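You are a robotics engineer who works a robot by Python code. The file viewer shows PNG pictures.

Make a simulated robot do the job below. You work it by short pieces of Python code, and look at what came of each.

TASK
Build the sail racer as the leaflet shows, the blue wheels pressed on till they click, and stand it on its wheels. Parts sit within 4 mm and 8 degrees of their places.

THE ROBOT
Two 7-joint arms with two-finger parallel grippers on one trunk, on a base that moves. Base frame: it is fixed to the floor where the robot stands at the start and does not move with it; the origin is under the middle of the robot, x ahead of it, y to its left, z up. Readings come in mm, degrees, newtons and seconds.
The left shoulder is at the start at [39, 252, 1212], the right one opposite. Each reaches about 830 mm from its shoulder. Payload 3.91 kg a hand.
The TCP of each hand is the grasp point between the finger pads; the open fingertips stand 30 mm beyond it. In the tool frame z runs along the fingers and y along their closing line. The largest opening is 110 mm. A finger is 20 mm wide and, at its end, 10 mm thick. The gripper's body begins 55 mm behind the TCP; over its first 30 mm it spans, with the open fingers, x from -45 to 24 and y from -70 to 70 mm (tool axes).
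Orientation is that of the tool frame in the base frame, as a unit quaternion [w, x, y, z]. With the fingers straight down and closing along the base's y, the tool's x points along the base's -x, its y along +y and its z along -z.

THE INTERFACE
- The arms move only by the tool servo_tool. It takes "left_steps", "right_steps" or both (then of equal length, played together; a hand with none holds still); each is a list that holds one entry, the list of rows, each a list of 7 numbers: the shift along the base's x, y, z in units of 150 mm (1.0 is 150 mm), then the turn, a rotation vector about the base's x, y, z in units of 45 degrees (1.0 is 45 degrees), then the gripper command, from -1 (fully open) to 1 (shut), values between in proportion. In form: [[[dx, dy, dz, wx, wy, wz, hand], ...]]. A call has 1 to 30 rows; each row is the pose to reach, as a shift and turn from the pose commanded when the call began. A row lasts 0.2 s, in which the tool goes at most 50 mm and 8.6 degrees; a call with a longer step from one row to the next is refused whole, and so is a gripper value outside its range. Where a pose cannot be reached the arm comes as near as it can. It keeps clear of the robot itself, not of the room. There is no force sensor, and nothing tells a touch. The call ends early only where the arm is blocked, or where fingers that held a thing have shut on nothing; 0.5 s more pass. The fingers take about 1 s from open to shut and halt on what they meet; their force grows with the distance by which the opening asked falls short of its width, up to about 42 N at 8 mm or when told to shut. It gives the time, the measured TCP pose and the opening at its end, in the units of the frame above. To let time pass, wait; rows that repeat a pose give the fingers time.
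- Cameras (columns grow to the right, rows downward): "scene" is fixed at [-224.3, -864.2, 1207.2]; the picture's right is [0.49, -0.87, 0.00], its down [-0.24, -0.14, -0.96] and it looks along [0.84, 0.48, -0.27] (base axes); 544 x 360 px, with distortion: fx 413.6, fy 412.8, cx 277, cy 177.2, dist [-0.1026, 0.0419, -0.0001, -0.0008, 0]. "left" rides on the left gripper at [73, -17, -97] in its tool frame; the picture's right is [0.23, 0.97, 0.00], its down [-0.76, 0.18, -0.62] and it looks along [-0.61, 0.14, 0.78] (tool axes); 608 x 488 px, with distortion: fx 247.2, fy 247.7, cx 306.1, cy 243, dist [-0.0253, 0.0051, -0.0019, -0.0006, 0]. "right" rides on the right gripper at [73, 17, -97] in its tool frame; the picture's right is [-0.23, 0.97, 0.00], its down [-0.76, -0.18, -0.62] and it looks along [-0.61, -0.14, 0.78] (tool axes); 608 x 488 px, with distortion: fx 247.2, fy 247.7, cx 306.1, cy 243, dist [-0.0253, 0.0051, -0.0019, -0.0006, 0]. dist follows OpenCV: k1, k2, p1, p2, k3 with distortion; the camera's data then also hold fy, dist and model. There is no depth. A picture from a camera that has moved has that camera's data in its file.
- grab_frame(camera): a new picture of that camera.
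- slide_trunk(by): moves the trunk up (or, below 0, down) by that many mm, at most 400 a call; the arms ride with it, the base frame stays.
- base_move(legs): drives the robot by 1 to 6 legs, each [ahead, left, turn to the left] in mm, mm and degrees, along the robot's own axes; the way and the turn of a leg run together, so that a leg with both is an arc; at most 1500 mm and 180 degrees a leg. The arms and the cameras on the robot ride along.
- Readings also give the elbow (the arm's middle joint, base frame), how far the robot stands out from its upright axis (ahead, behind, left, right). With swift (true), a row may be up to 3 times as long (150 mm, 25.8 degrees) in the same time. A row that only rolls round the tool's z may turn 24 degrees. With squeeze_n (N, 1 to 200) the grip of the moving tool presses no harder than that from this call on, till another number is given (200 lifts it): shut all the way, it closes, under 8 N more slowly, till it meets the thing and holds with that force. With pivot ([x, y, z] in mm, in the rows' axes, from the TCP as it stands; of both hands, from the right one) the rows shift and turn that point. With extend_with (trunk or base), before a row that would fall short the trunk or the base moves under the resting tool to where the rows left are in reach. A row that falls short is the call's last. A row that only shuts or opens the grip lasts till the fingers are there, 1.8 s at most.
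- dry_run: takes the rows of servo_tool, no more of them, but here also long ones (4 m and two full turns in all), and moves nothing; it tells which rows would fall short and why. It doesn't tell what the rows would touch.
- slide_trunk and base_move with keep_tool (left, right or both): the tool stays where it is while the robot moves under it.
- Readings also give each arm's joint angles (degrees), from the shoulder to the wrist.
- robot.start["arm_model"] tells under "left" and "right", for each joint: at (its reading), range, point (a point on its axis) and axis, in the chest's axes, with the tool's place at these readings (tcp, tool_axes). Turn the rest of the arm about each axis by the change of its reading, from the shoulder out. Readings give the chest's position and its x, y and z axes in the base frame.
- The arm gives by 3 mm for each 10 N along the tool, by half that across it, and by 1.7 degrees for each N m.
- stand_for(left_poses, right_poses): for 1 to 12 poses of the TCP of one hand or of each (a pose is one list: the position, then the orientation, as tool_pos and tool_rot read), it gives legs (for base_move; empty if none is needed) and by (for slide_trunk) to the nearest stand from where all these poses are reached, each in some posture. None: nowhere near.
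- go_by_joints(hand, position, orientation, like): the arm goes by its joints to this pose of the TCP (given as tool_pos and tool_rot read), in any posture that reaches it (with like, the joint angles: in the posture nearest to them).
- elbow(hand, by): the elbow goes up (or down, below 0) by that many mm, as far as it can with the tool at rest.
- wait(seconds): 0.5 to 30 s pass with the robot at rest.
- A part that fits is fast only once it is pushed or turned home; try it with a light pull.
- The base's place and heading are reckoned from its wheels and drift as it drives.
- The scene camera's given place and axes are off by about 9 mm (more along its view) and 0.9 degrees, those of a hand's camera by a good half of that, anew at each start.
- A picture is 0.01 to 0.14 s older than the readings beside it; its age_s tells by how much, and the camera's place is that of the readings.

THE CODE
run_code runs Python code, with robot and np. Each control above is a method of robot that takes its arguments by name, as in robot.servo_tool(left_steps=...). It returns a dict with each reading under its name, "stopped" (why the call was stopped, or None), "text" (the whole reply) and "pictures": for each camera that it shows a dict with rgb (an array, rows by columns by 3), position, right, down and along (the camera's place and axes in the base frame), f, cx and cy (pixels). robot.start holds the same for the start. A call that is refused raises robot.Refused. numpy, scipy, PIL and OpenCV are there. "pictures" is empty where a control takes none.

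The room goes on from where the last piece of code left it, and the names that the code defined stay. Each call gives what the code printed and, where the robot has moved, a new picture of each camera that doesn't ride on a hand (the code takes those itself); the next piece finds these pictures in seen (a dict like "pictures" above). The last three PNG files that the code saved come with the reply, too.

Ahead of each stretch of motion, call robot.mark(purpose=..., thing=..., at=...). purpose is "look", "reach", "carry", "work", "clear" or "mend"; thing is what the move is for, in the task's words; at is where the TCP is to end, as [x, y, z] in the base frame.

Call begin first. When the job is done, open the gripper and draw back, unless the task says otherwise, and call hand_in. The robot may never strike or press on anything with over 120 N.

Request:
begin()

```text
The code runs in /workdir/runs/start0.
time_s: 0.0
left_tool_pos: [567.5, -9.1, 1004.5]
left_tool_rot: [0.0, -0.001, 1.0, 0.0]
left_finger_gap: 110.1
left_joint angles: [88.3, -4.2, -54.3, 57.9, 52.2, -107.9, 49.7]
left_elbow: [354.3, 204.8, 1118.6]
right_tool_pos: [316.3, -386.5, 1129.9]
right_tool_rot: [0.0, 0.0, 1.0, 0.0]
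right_finger_gap: 110.0
right_joint angles: [20.0, 108.9, 9.9, 129.9, -67.8, 86.9, -139.4]
right_elbow: [65.4, -565.2, 1323.2]
trunk travel left (down, up): [-467.0, 47.0]
robot x, y, heading: [1.2, 2.9, 0.1]
stands out: [619.0, 280.0, 314.0, 644.0]
chest position: [18.1, -1.0, 1218.3]
chest axes: [[0.9523, 0.0, -0.3052], [0.0, 1.0, 0.0], [0.3052, 0.0, 0.9523]]
at 0 s; pictures: scene
```

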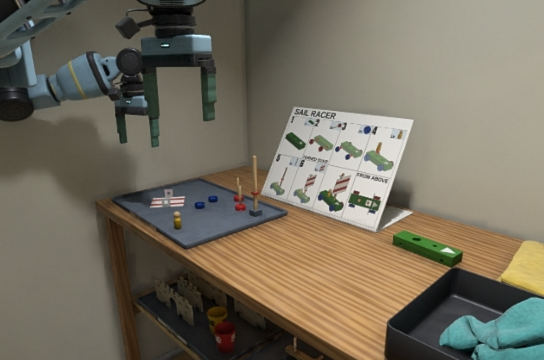

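```python
from PIL import Image
import cv2, json
print(robot.start.keys())
for k,v in robot.start.items():
    if k not in ('pictures','text'): print(k, v)
P={}
for c in ['scene','left','right']:
    r=robot.grab_frame(camera=c)
    p=r['pictures'][c]; P[c]=p
    print(c,{k:v for k,v in p.items() if k!='rgb'})
    im=Image.fromarray(p['rgb']); im=im.resize((im.width*2,im.height*2),Image.LANCZOS) if c!='scene' else im.resize((im.width*3,im.height*3),Image.LANCZOS)
    im.save(f'{c}0.png')
```

```text
dict_keys(['stopped', 'text', 'time_s', 'left_tool_pos', 'left_tool_rot', 'left_finger_gap', 'left_joint angles', 'left_elbow', 'right_tool_pos', 'right_tool_rot', 'right_finger_gap', 'right_joint angles', 'right_elbow', 'trunk travel left (down, up)', 'robot x, y, heading', 'stands out', 'chest position', 'chest axes', 'pictures', 'arm_model'])
stopped None
time_s 0.0
left_tool_pos [567.5, -9.1, 1004.5]
left_tool_rot [0.0, -0.001, 1.0, 0.0]
left_finger_gap 110.1
left_joint angles [88.3, -4.2, -54.3, 57.9, 52.2, -107.9, 49.7]
left_elbow [354.3, 204.8, 1118.6]
right_tool_pos [316.3, -386.5, 1129.9]
right_tool_rot [0.0, 0.0, 1.0, 0.0]
right_finger_gap 110.0
right_joint angles [20.0, 108.9, 9.9, 129.9, -67.8, 86.9, -139.4]
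right_elbow [65.4, -565.2, 1323.2]
trunk travel left (down, up) [-467.0, 47.0]
robot x, y, heading [1.2, 2.9, 0.1]
stands out [619.0, 280.0, 314.0, 644.0]
chest position [18.1, -1.0, 1218.3]
chest axes [[0.9523, 0.0, -0.3052], [0.0, 1.0, 0.0], [0.3052, 0.0, 0.9523]]
arm_model {'left': {'at': [88.33, -4.25, -54.33, 57.89, 52.17, -107.85, 49.67], 'range': [[-66.0, 170.0], [-23.0, 147.0], [-147.0, 147.0], [2.0, 144.0], [-164.0, 164.0], [-115.0, 115.0], [-172.0, 172.0]], 'point': [[20.0, 182.0, 0.0], [20.0, 252.0, 0.0], [119.5, 244.6, -2.9], [350.5, 203.0, 7.9], [425.0, 142.8, 45.0], [528.0, -8.8, 145.2], [544.8, -8.8, 92.8]], 'axis': [[0.0, -1.0, 0.0], [0.0291, 0.0, 0.9996], [-0.9968, 0.0741, 0.029], [-0.0668, -0.5815, -0.8108], [-0.4933, 0.7256, -0.4797], [-0.7259, -0.6473, -0.2324], [-0.3049, -0.0001, 0.9524]], 'slides': [False, False, False, False, False, False, False], 'tcp': [585.9, -8.8, -35.8], 'tool_axes': [[-0.9524, -0.0002, -0.3049], [-0.0002, 1.0, 0.0001], [0.3049, 0.0001, -0.9524]]}, 'right': {'at': [19.97, 108.91, 9.9, 129.93, -67.82, 86.89, -139.41], 'range': [[-66.0, 170.0], [-23.0, 147.0], [-147.0, 147.0], [2.0, 144.0], [-164.0, 164.0], [-115.0, 115.0], [-172.0, 172.0]], 'point': [[20.0, -182.0, 0.0], [20.0, -252.0, 0.0], [9.0, -346.4, 30.4], [9.3, -565.2, 116.1], [96.1, -522.0, 150.2], [250.3, -386.2, 187.7], [267.1, -386.2, 135.3]], 'axis': [[0.0, -1.0, 0.0], [-0.9399, 0.0, -0.3415], [-0.1107, -0.946, 0.3046], [-0.4799, 0.3193, 0.8172], [0.7384, 0.6499, 0.1797], [-0.6198, 0.7592, -0.1987], [0.3053, 0.0, -0.9523]], 'slides': [False, False, False, False, False, False, False], 'tcp': [308.3, -386.2, 6.8], 'tool_axes': [[-0.9523, -0.0004, -0.3053], [-0.0004, 1.0, -0.0002], [0.3053, 0.0, -0.9523]]}}
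scene {'position': array([-224.3, -864.2, 1207.2]), 'right': array([ 0.4945, -0.8692,  0.    ]), 'down': array([-0.2373, -0.135 , -0.962 ]), 'along': array([ 0.8361,  0.4758, -0.273 ]), 'f': 413.6, 'cx': 277.0, 'cy': 177.2, 'fy': 412.8, 'dist': array([-1.026e-01,  4.190e-02, -1.000e-04, -8.000e-04,  0.000e+00]), 'model': 'radial', 'age_s': 0.037}
left {'position': array([ 496.1,  -25.4, 1102.2]), 'right': array([-2.271e-01,  9.739e-01, -8.000e-04]), 'down': array([0.7625, 0.1782, 0.622 ]), 'along': array([ 0.6058,  0.1406, -0.7831]), 'f': 247.2, 'cx': 306.1, 'cy': 243.0, 'fy': 247.7, 'dist': array([-0.0253,  0.0051, -0.0019, -0.0006,  0.    ]), 'model': 'radial', 'age_s': 0.026}
right {'position': array([ 242.2, -368.2, 1227.6]), 'right': array([2.264e-01, 9.740e-01, 2.000e-04]), 'down': array([ 0.7626, -0.1775,  0.622 ]), 'along': array([ 0.6058, -0.1407, -0.783 ]), 'f': 247.2, 'cx': 306.1, 'cy': 243.0, 'fy': 247.7, 'dist': array([-0.0253,  0.0051, -0.0019, -0.0006,  0.    ]), 'model': 'radial', 'age_s': 0.032}
at 0 s; pictures: scene0.png, left0.png, right0.png
```

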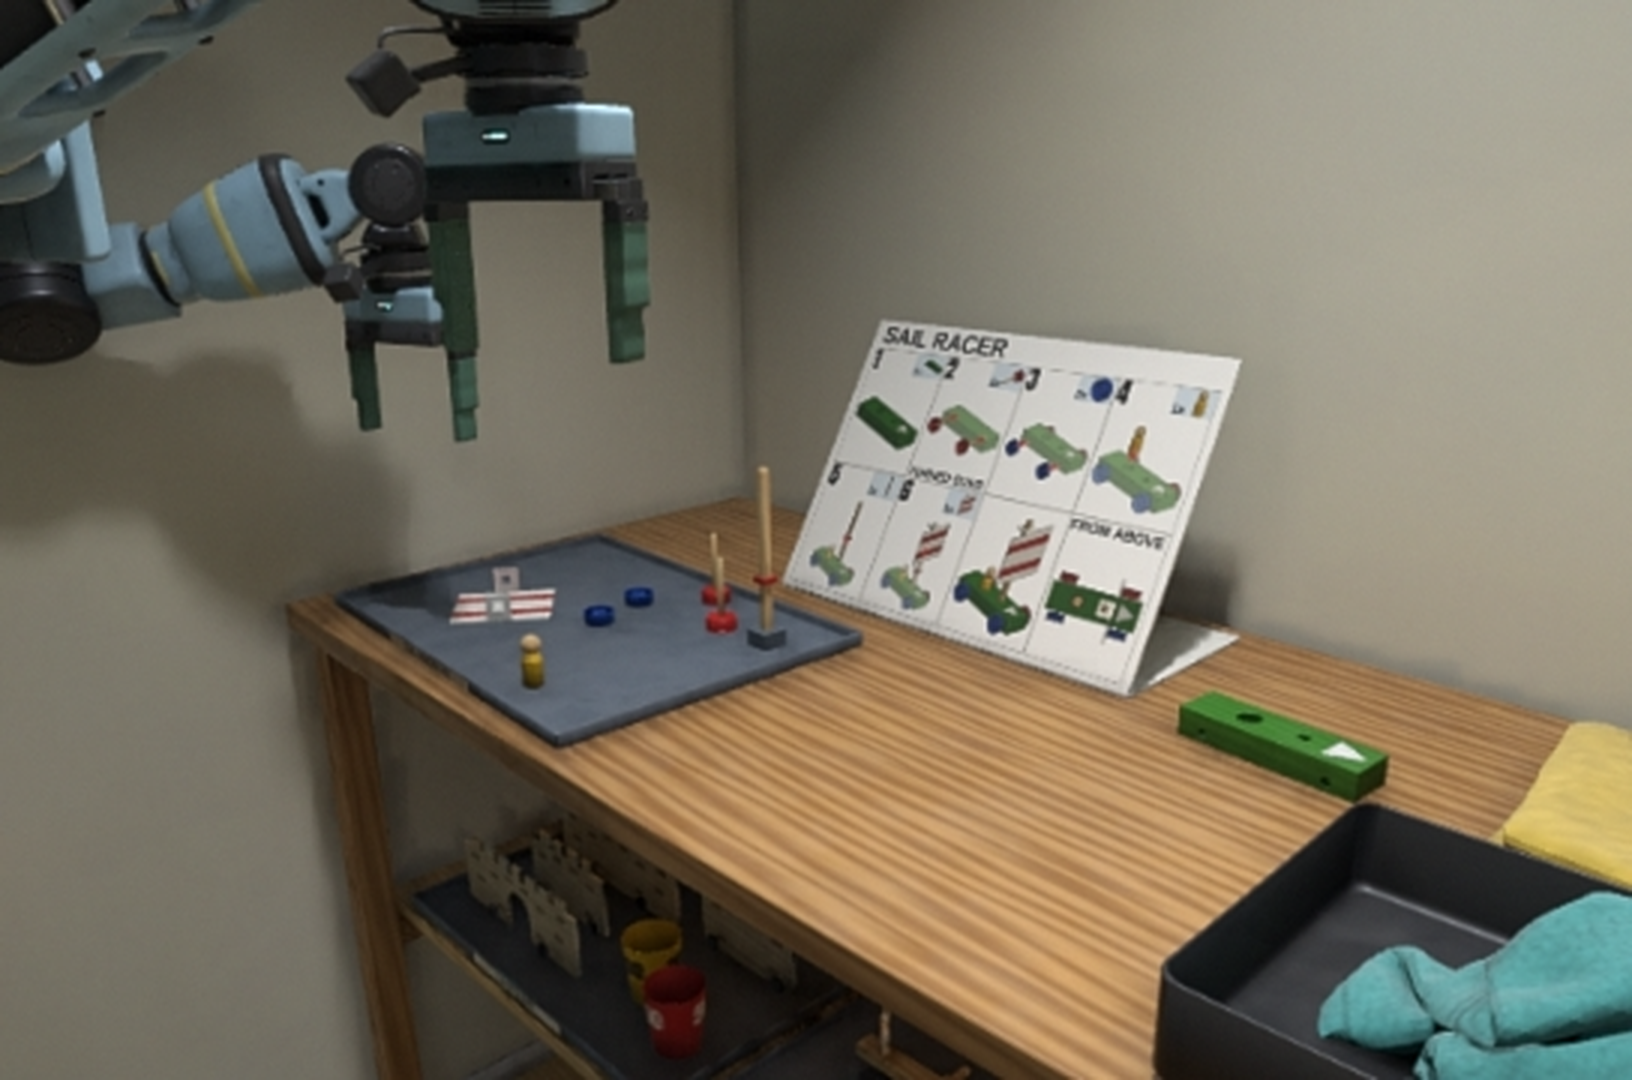

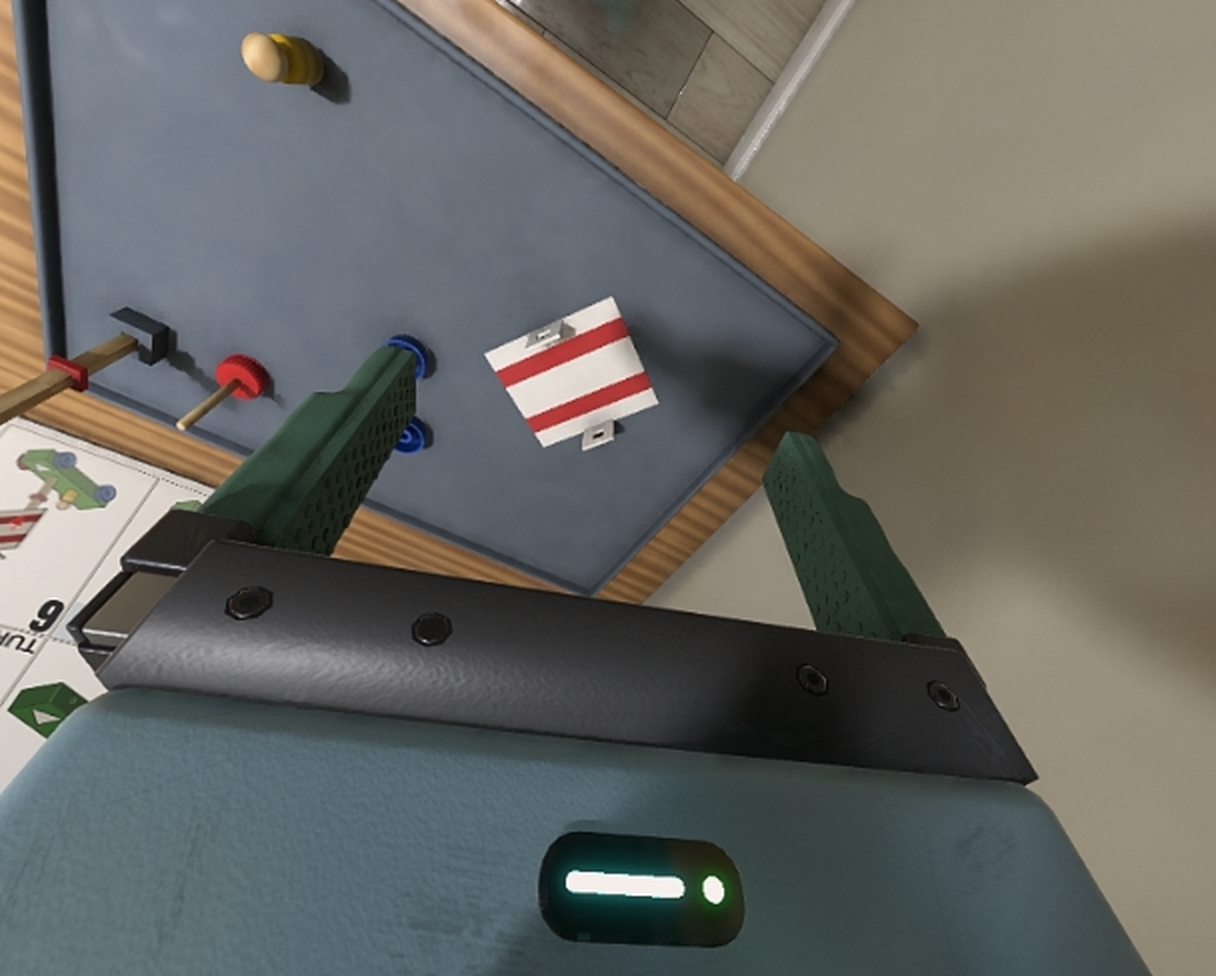

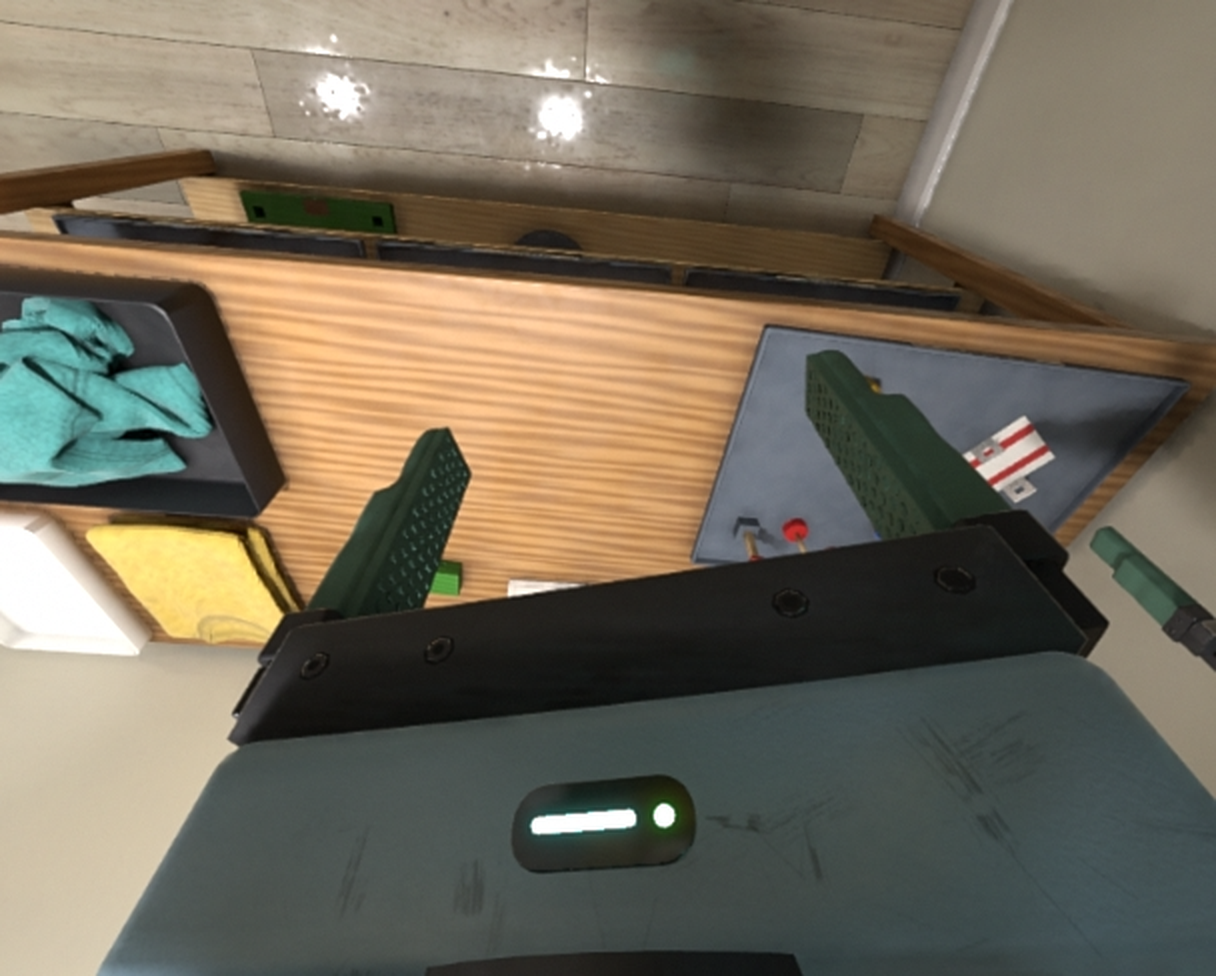

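```python
from scipy.spatial.transform import Rotation as Rot
def Kof(p): return np.array([[p['f'],0,p['cx']],[0,p.get('fy',p['f']),p['cy']],[0,0,1.]])
def Rof(p):
    R=np.array([p['right'],p['down'],p['along']],float).T
    U,_,V=np.linalg.svd(R); return U@V
def ray(p,uv):
    n=cv2.undistortPointsIter(np.array([[uv]],float),Kof(p),np.array(p['dist'],float),None,None,(3,50,1e-9)).reshape(2)
    d=Rof(p)@np.array([n[0],n[1],1]); return np.array(p['position'],float),d/np.linalg.norm(d)
def proj(p,X):
    X=np.atleast_2d(np.array(X,float)); c=(X-p['position'])@Rof(p)
    uv,_=cv2.projectPoints(c,np.zeros(3),np.zeros(3),Kof(p),np.array(p['dist'],float)); return uv.reshape(-1,2)
def onz(p,uv,z):
    o,d=ray(p,uv); return o+d*(z-o[2])/d[2]
def tri(obs):
    A=np.zeros((3,3));b=np.zeros(3);rs=[]
    for p,uv in obs:
        o,d=ray(p,uv);M=np.eye(3)-np.outer(d,d);A+=M;b+=M@o;rs.append((o,M))
    X=np.linalg.solve(A,b); return X,[round(float(np.linalg.norm(M@(X-o))),1) for o,M in rs]
def crop(p,x0,y0,x1,y1,s,name,grid=10):
    from PIL import ImageDraw
    rgb=p['rgb'] if isinstance(p,dict) else p
    im=Image.fromarray(rgb[y0:y1,x0:x1]).resize(((x1-x0)*s,(y1-y0)*s),Image.BICUBIC)
    d=ImageDraw.Draw(im)
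    if grid:
        for x in range((x0//grid+1)*grid,x1,grid):
            X=(x-x0+.5)*s; d.line([X,0,X,6],fill=(255,255,0)); 
            if x%(2*grid)==0: d.text((X+2,6),str(x),fill=(255,255,0))
        for y in range((y0//grid+1)*grid,y1,grid):
            Y=(y-y0+.5)*s; d.line([0,Y,6,Y],fill=(255,255,0)); 
            if y%(2*grid)==0: d.text((8,Y-5),str(y),fill=(255,255,0))
    im.save(name); return im
np.set_printoptions(precision=2,suppress=True)
src=np.float32([[881,320],[1242,359],[1128,694],[783,582]])/3-1/3
H=cv2.getPerspectiveTransform(src,np.float32([[0,0],[1500,0],[1500,1060],[0,1060]]))
Image.fromarray(cv2.warpPerspective(P['scene']['rgb'],H,(1500,1060),flags=cv2.INTER_LANCZOS4)).save('leaf.png')
crop(P['scene'],130,140,300,260,8,'a.png')
crop(P['scene'],380,215,475,280,12,'b.png')
s=lambda x,y:((x+.5)/3-.5,(y+.5)/3-.5); h=lambda x,y:((x+.5)/2-.5,(y+.5)/2-.5)
print('head',tri([(P['scene'],s(531,644)),(P['left'],h(264,57))]))
print('table corner',tri([(P['scene'],s(288,606)),(P['left'],h(918,325))]))
print('axle top',tri([(P['scene'],s(720,558)),(P['left'],h(183,425))]))
print('red wheel',tri([(P['scene'],s(721,618)),(P['left'],h(240,379)),(P['right'],h(795,531))]))
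print('tray corner',tri([(P['scene'],s(335,598)),(P['left'],h(838,343)),(P['right'],h(1188,381))]))
print('tray corner2',tri([(P['scene'],s(558,741)),(P['right'],h(765,325))]))
```

```text
head (array([ 508.4 , -162.77,  833.9 ]), [9.3, 9.3])
table corner (array([553.53, 213.57, 780.95]), [17.8, 17.8])
axle top (array([ 687.94, -225.43,  868.73]), [1.1, 1.1])
red wheel (array([ 687.88, -235.78,  806.06]), [10.5, 6.7, 13.6])
tray corner (array([575.62, 152.09, 793.45]), [25.2, 11.7, 14.4])
tray corner2 (array([ 419.18, -269.01,  803.23]), [8.2, 8.2])
at 0 s; pictures: leaf.png, a.png, b.png
```

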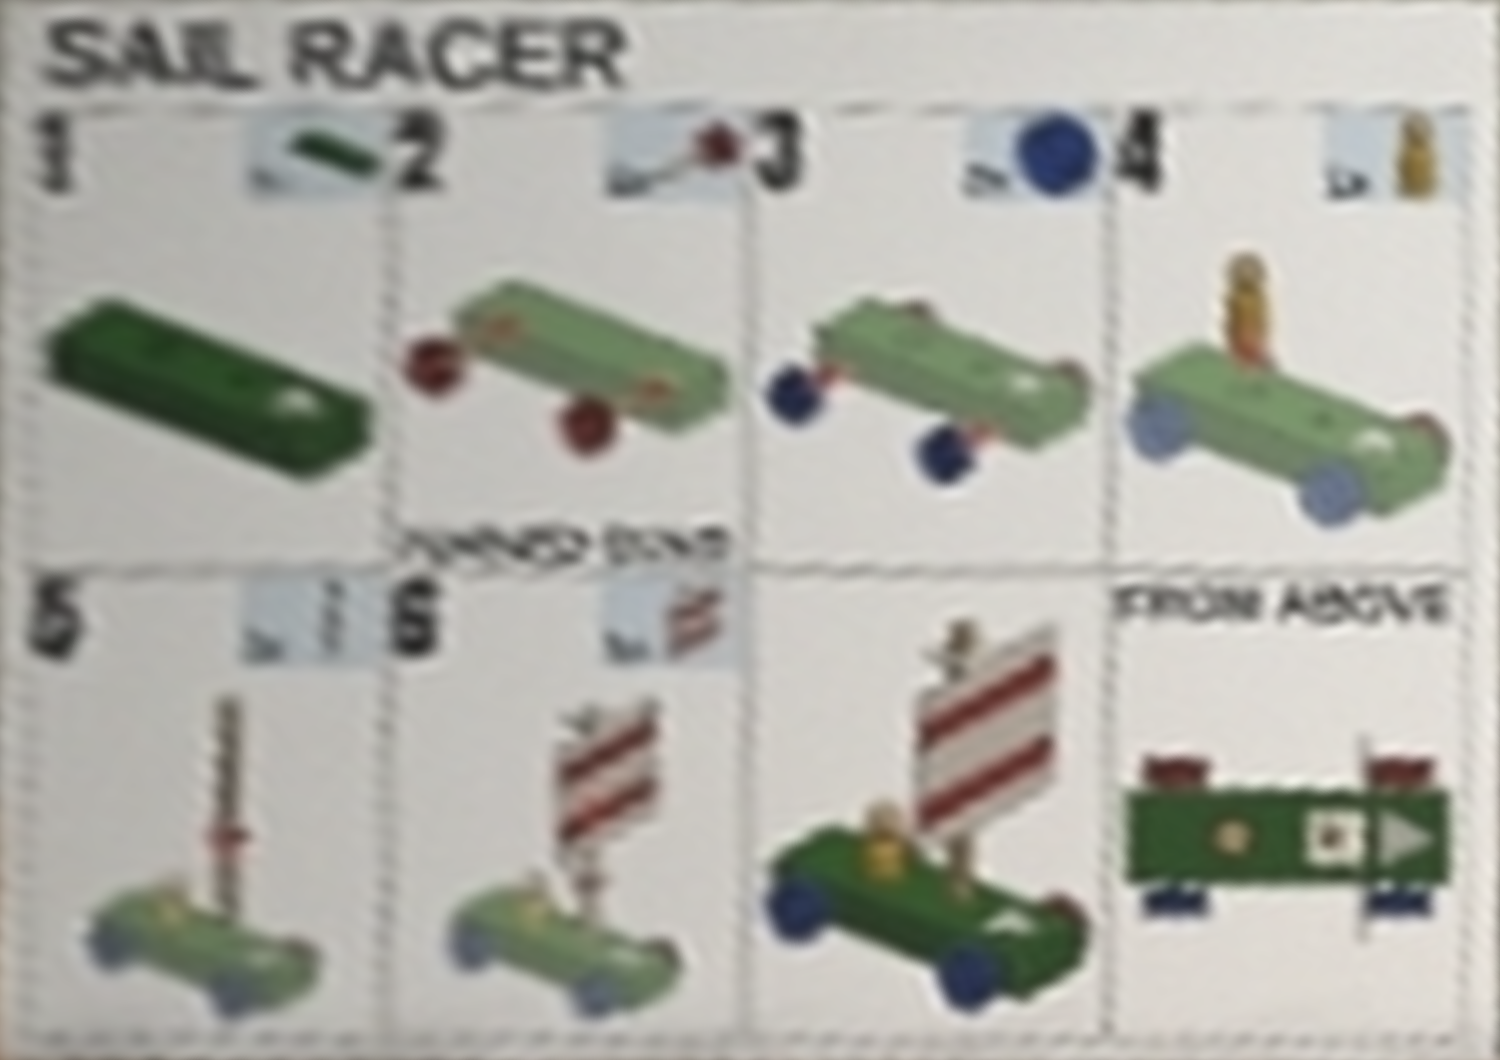

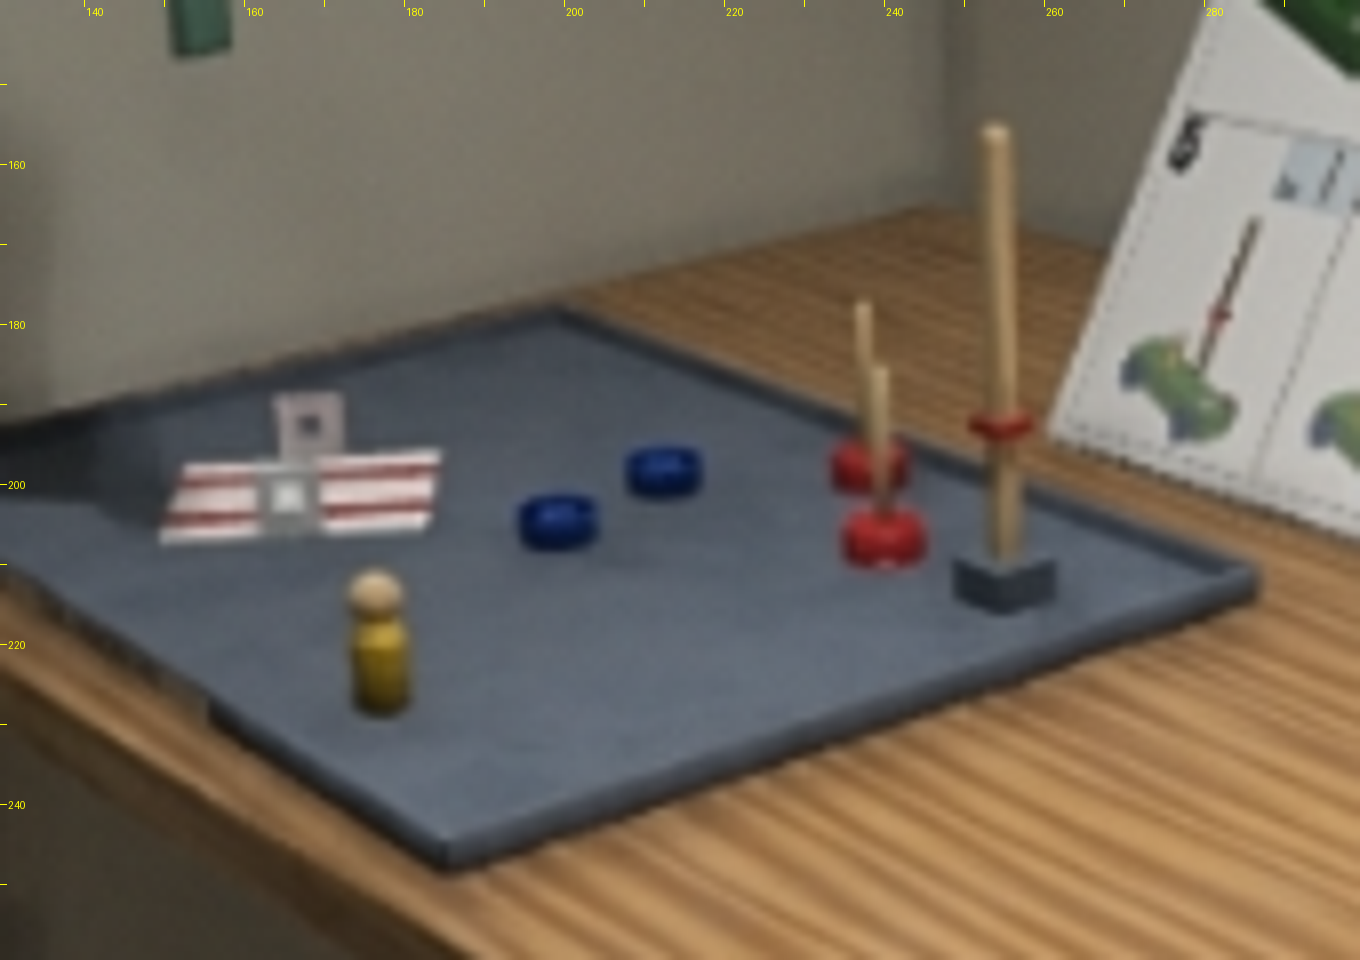

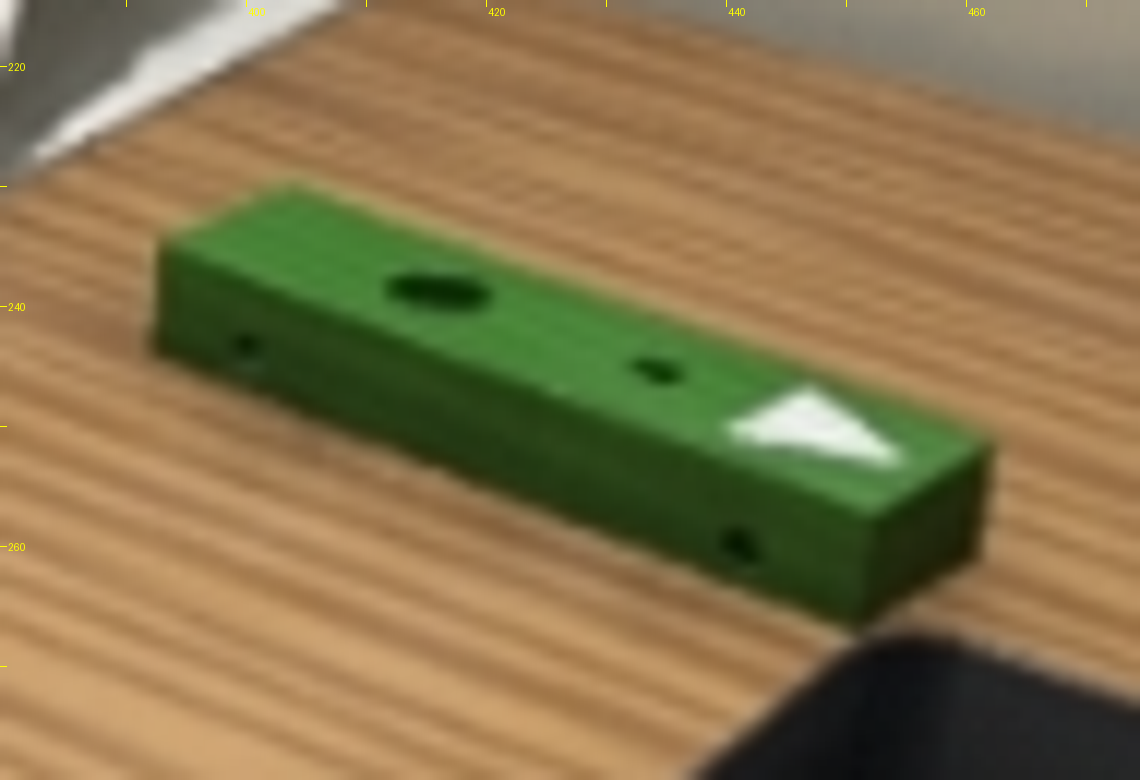

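```python
crop(P['left'],0,130,230,300,6,'a.png')
crop(P['left'],170,135,340,240,8,'b.png')
crop(P['right'],340,170,560,300,6,'c.png')
```

```text
at 0 s; pictures: a.png, b.png, c.png
```

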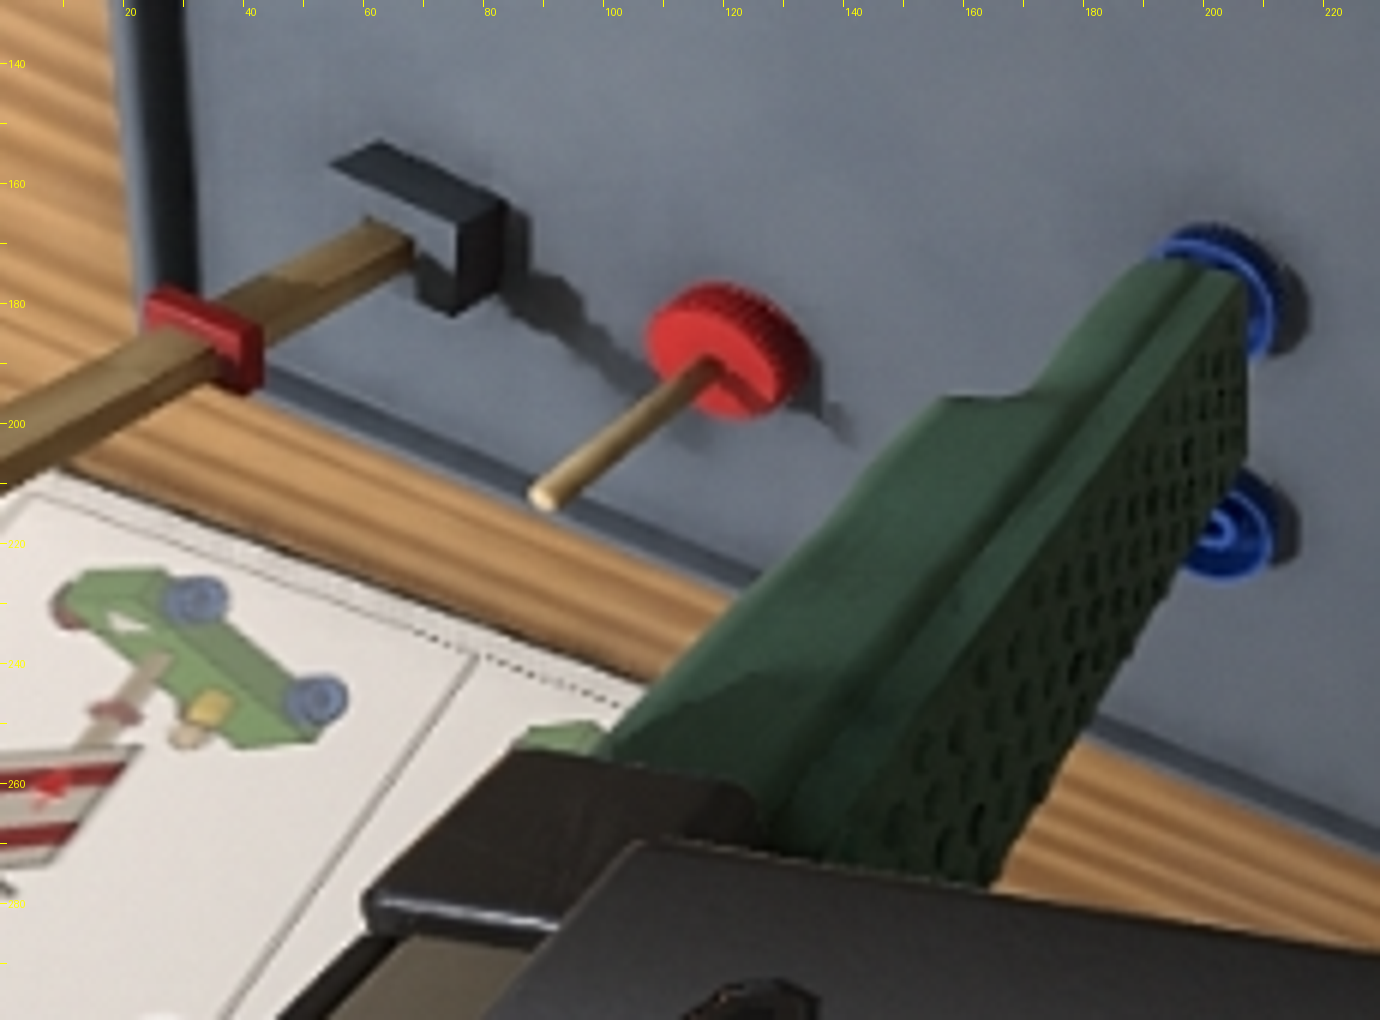

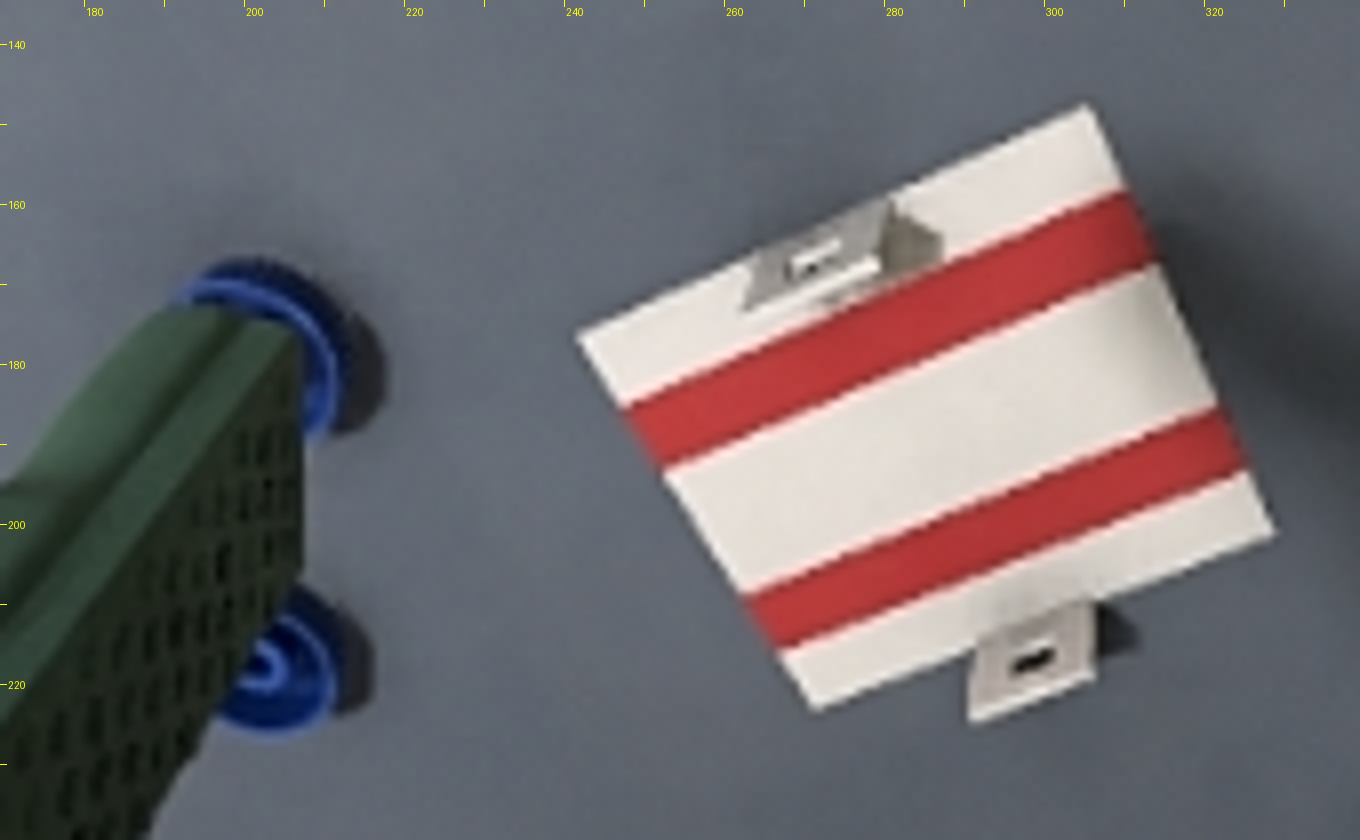

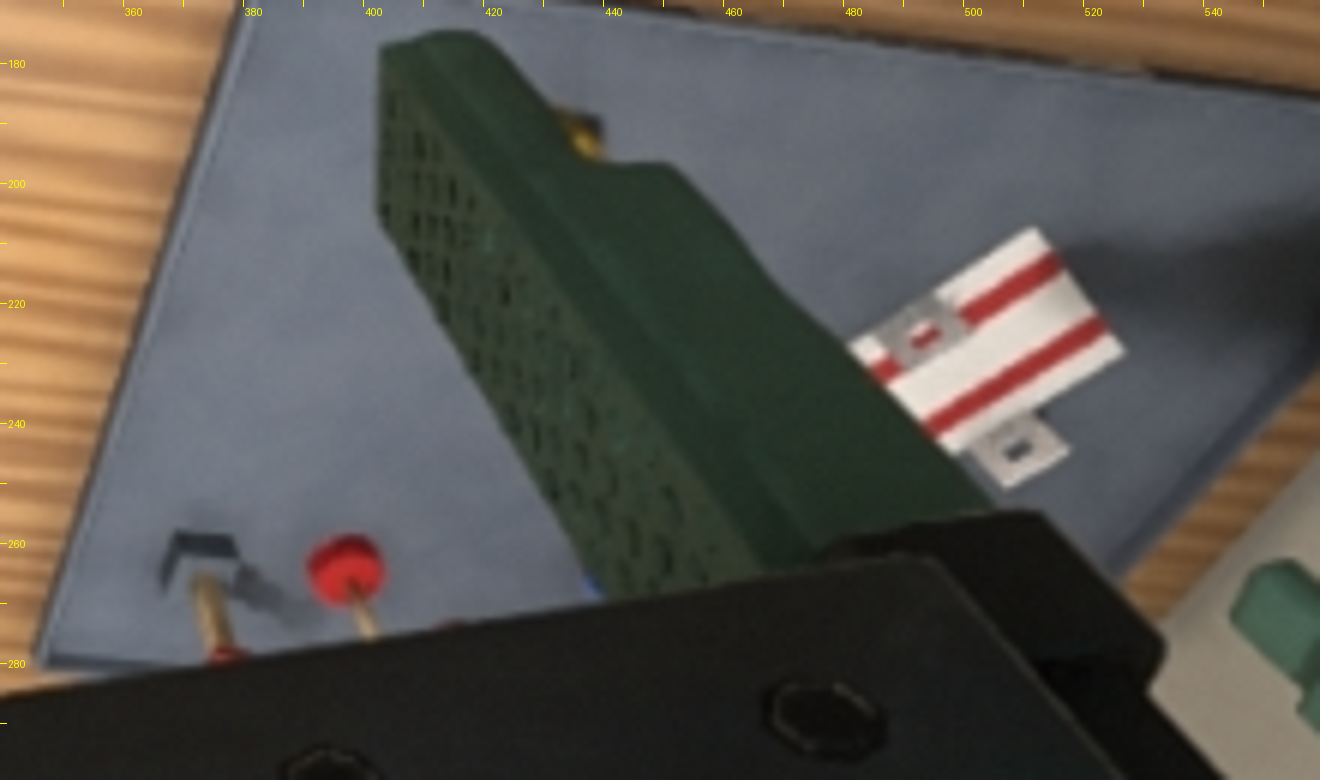

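```python
def topview(p,z,x0,x1,y0,y1,s,name=None,grid=50):
    from PIL import ImageDraw
    W=int((y1-y0)*s);Hh=int((x1-x0)*s)
    yy=y1-(np.arange(W)+.5)/s; xx=x1-(np.arange(Hh)+.5)/s
    Y,X=np.meshgrid(yy,xx); pts=np.stack([X,Y,np.full_like(X,z)],-1).reshape(-1,3)
    c=(pts-p['position'])@Rof(p)
    uv=projc(p,c)
    bad=(c[:,2]<=1)|(np.hypot(c[:,0],c[:,1])>2*c[:,2]); uv[bad]=-10
    im=cv2.remap(p['rgb'],uv[:,0].reshape(Hh,W).astype(np.float32),uv[:,1].reshape(Hh,W).astype(np.float32),cv2.INTER_CUBIC)
    im=Image.fromarray(im); d=ImageDraw.Draw(im)
    if grid:
        for x in range(int(np.ceil(x0/grid))*grid,int(x1),grid):
            d.text((2,(x1-x)*s-5),str(x),fill=(255,255,0))
            for y in range(int(np.ceil(y0/grid))*grid,int(y1),grid):
                a,b=(y1-y)*s,(x1-x)*s; d.line([a-3,b,a+3,b],fill=(255,255,0)); d.line([a,b-3,a,b+3],fill=(255,255,0))
        for y in range(int(np.ceil(y0/grid))*grid,int(y1),grid): d.text(((y1-y)*s-10,2),str(y),fill=(255,255,0))
    if name: im.save(name)
    return im
def projc(p,c):
    z=np.where(np.abs(c[:,2])<1e-6,1e-6,c[:,2]); x=c[:,0]/z;y=c[:,1]/z;r2=x*x+y*y;k1,k2,p1,p2,k3=p['dist']
    m=1+k1*r2+k2*r2*r2
    xd=x*m+2*p1*x*y+p2*(r2+2*x*x); yd=y*m+p1*(r2+2*y*y)+2*p2*x*y
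    return np.stack([p['f']*xd+p['cx'],p['fy']*yd+p['cy']],-1)
def proj(p,X):
    X=np.atleast_2d(np.array(X,float)); return projc(p,(X-p['position'])@Rof(p))
topview(P['scene'],795,150,1100,-1100,300,1,'a.png',100)
topview(P['right'],795,150,1100,-1100,300,1,'b.png',100)
topview(P['left'],795,150,1100,-1100,300,1,'c.png',100)
```

```text
at 0 s; pictures: a.png, b.png, c.png
```

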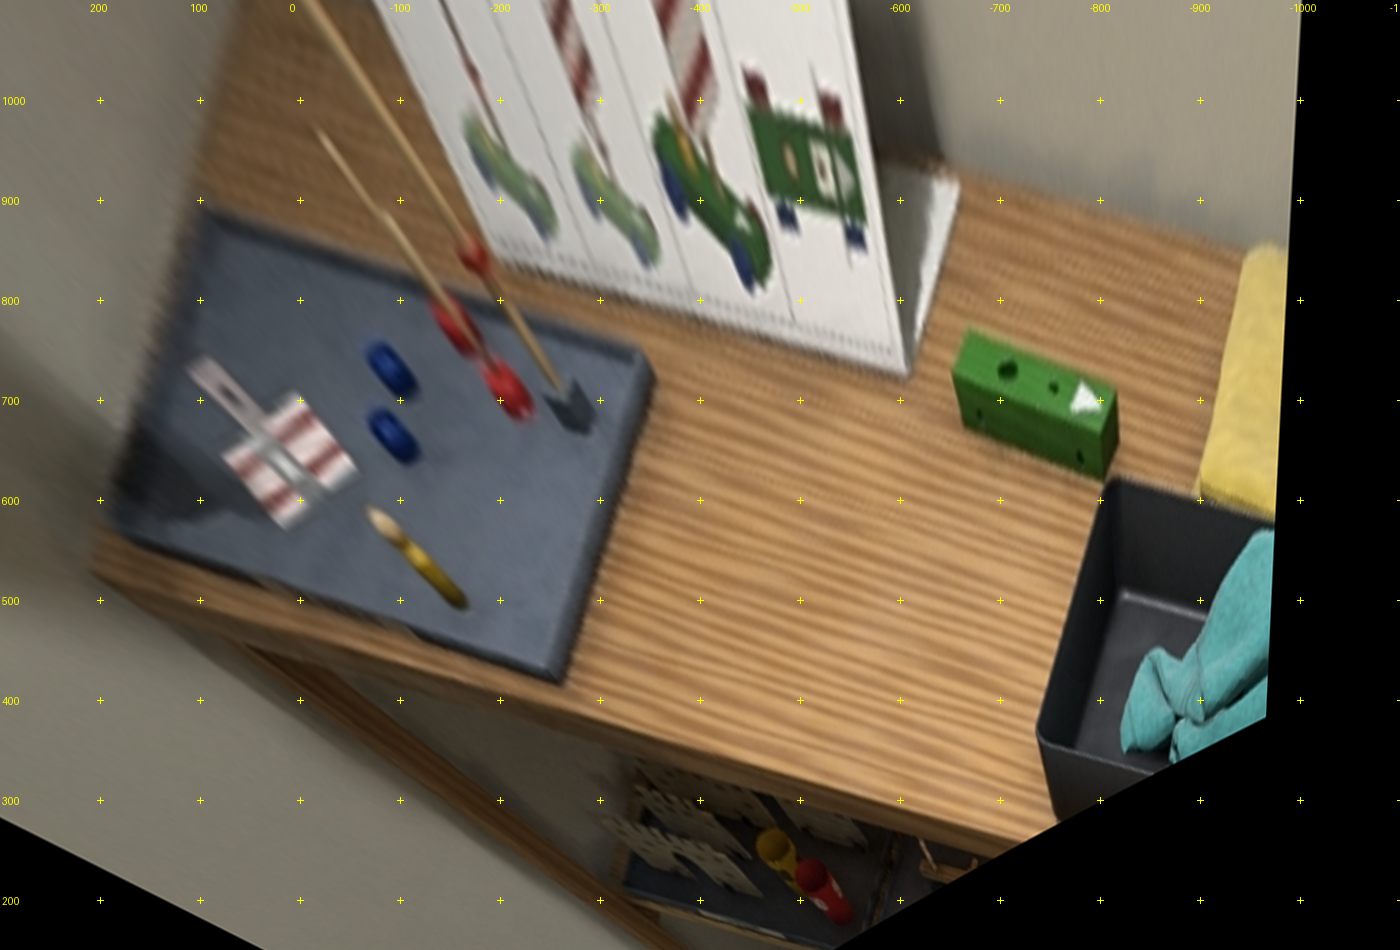

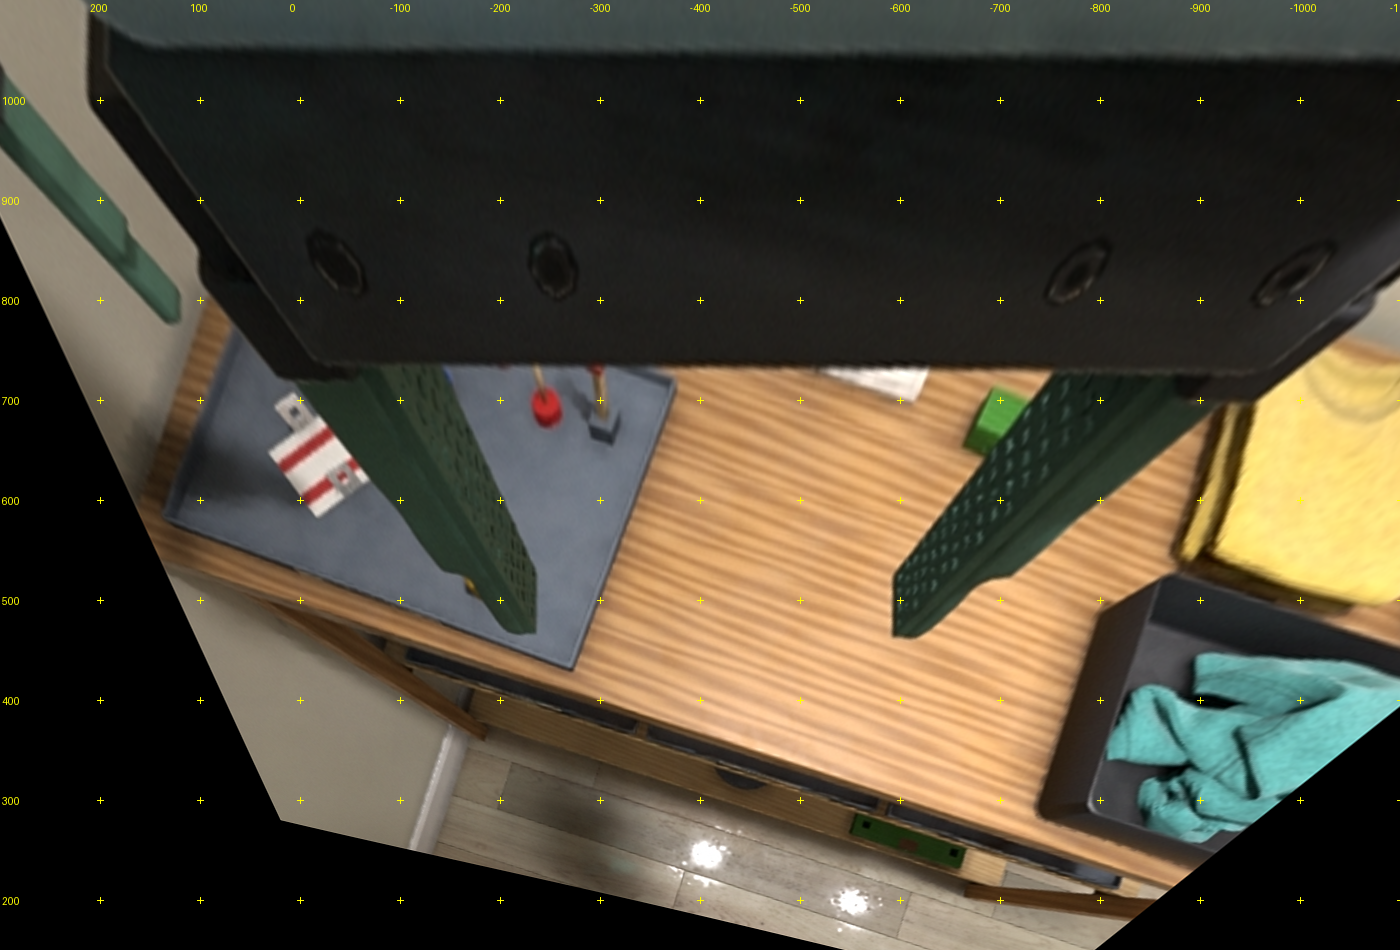

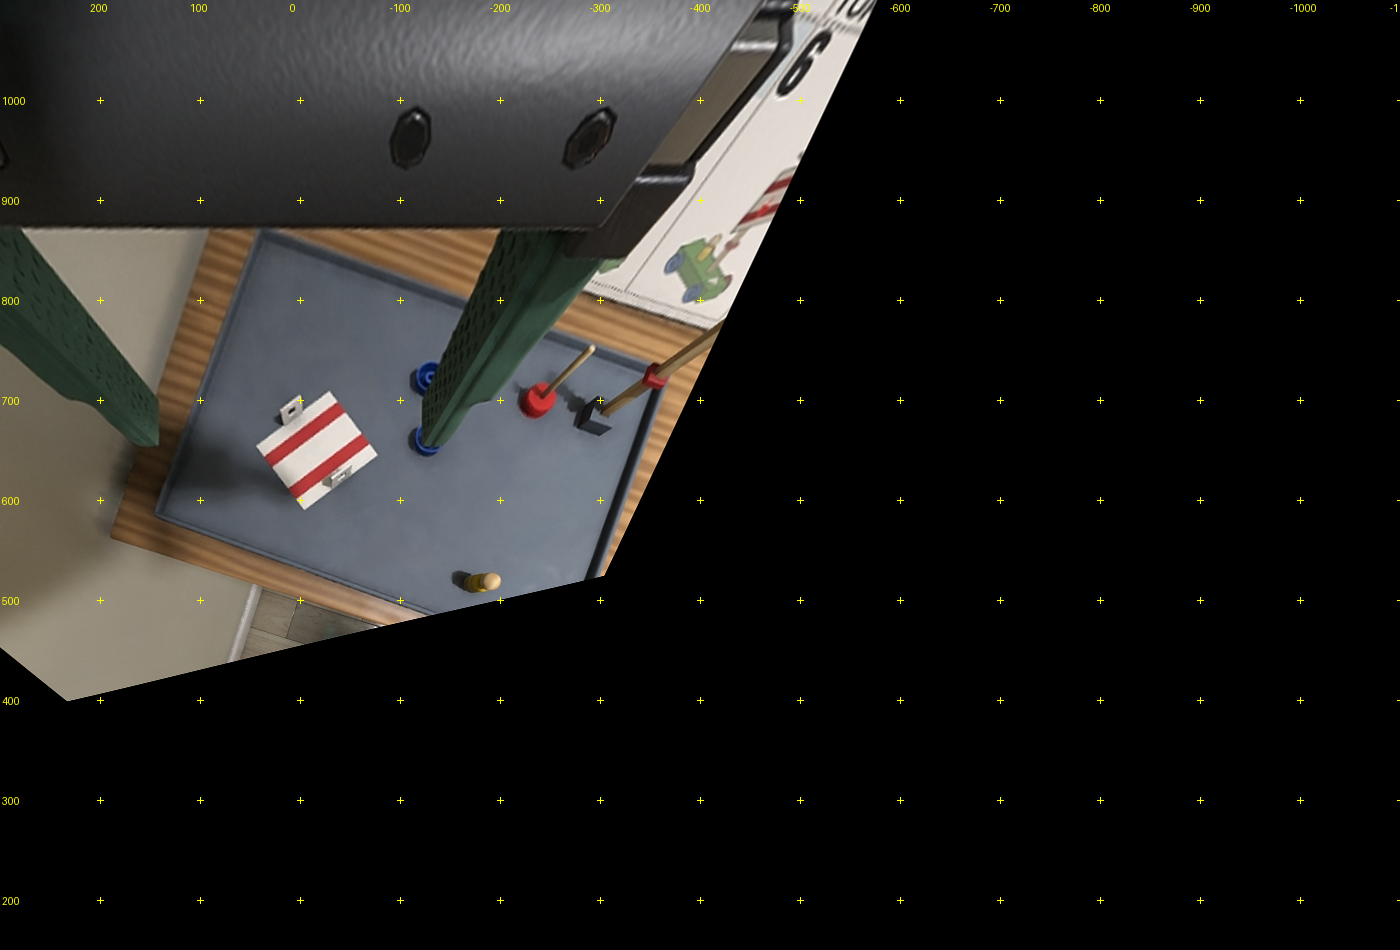

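```python
def q2R(q): return Rot.from_quat([q[1],q[2],q[3],q[0]]).as_matrix()
def R2q(R):
    q=Rot.from_matrix(R).as_quat(); return [float(q[3]),float(q[0]),float(q[1]),float(q[2])]
def Rx(a): return Rot.from_euler('x',a,degrees=True).as_matrix()
def Ry(a): return Rot.from_euler('y',a,degrees=True).as_matrix()
def Rz(a): return Rot.from_euler('z',a,degrees=True).as_matrix()
DOWN=np.diag([-1.,1,-1])
r=robot.grab_frame(camera='left'); print(r['text']); print({k:v for k,v in r.items() if k not in('pictures','text')})
np.set_printoptions(precision=4,suppress=True)
for hnd in ['left','right']:
    R=q2R(robot.start[hnd+'_tool_rot']);t=np.array(robot.start[hnd+'_tool_pos']);p=P[hnd]
    print(hnd,R.T@(p['position']-t),'\n',(R.T@Rof(p)).T)
    pts=np.array([[x,y,30] for x in(-10,10) for y in(-55,55)],float)
    print(np.c_[pts,proj(p,pts@R.T+t)])
TA=-18.
def T2B(u,v,z): return Rz(TA)@np.array([u,v,z],float)
def pose(p,R): return [float(a) for a in p]+R2q(R)
L=[pose(T2B(772,51,850),Rz(TA)@DOWN),pose(T2B(623,187,830),Rz(TA)@DOWN),pose(T2B(600,-250,830),Rz(TA)@DOWN),pose(T2B(738,-70,1000),Rz(TA)@DOWN)]
Rr=[pose(T2B(848,-508,830),Rz(TA+90)@DOWN),pose(T2B(600,-250,830),Rz(TA)@DOWN)]
print(robot.stand_for(left_poses=L,right_poses=Rr))
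import os; print(os.listdir('.'))
crop(P['left'],150,160,250,260,10,'a.png');crop(P['left'],360,200,460,300,10,'b.png')
```

```text
taken
{'stopped': None, 'taken': ''}
left [ 71.4325 -16.1572 -97.7   ] 
 [[ 0.2251  0.9743  0.0008]
 [-0.7629  0.1767 -0.6219]
 [-0.6061  0.1394  0.7831]]
[[-10.     -55.      30.     210.0829 201.4665]
 [-10.      55.      30.     385.1675 235.6242]
 [ 10.     -55.      30.     209.7526 169.1197]
 [ 10.      55.      30.     399.1179 209.4193]]
right [ 74.1  18.3 -97.7] 
 [[-0.2265  0.974  -0.0002]
 [-0.7627 -0.1775 -0.622 ]
 [-0.6059 -0.1407  0.783 ]]
[[-10.     -55.      30.     225.9669 239.4536]
 [-10.      55.      30.     398.5781 206.0237]
 [ 10.     -55.      30.     212.0366 213.8905]
 [ 10.      55.      30.     398.5384 174.5509]]
{'stopped': None, 'text': 'legs: [[150.0, -300.0, 0.0], [0.0, 0.0, -15.0]]\nby: -200.0', 'legs': [[150.0, -300.0, 0.0], [0.0, 0.0, -15.0]], 'by': -200.0, 'pictures': {}}
['now.json', '.link', 'left0.png', 'leaf.png', '.new', 'a.png', '.mark', 'c.png', '.shown', 'right0.png', 'scene0.png', 'printed.txt', 'pics', 'b.png']
at 0 s; pictures: scene, a.png, b.png
```

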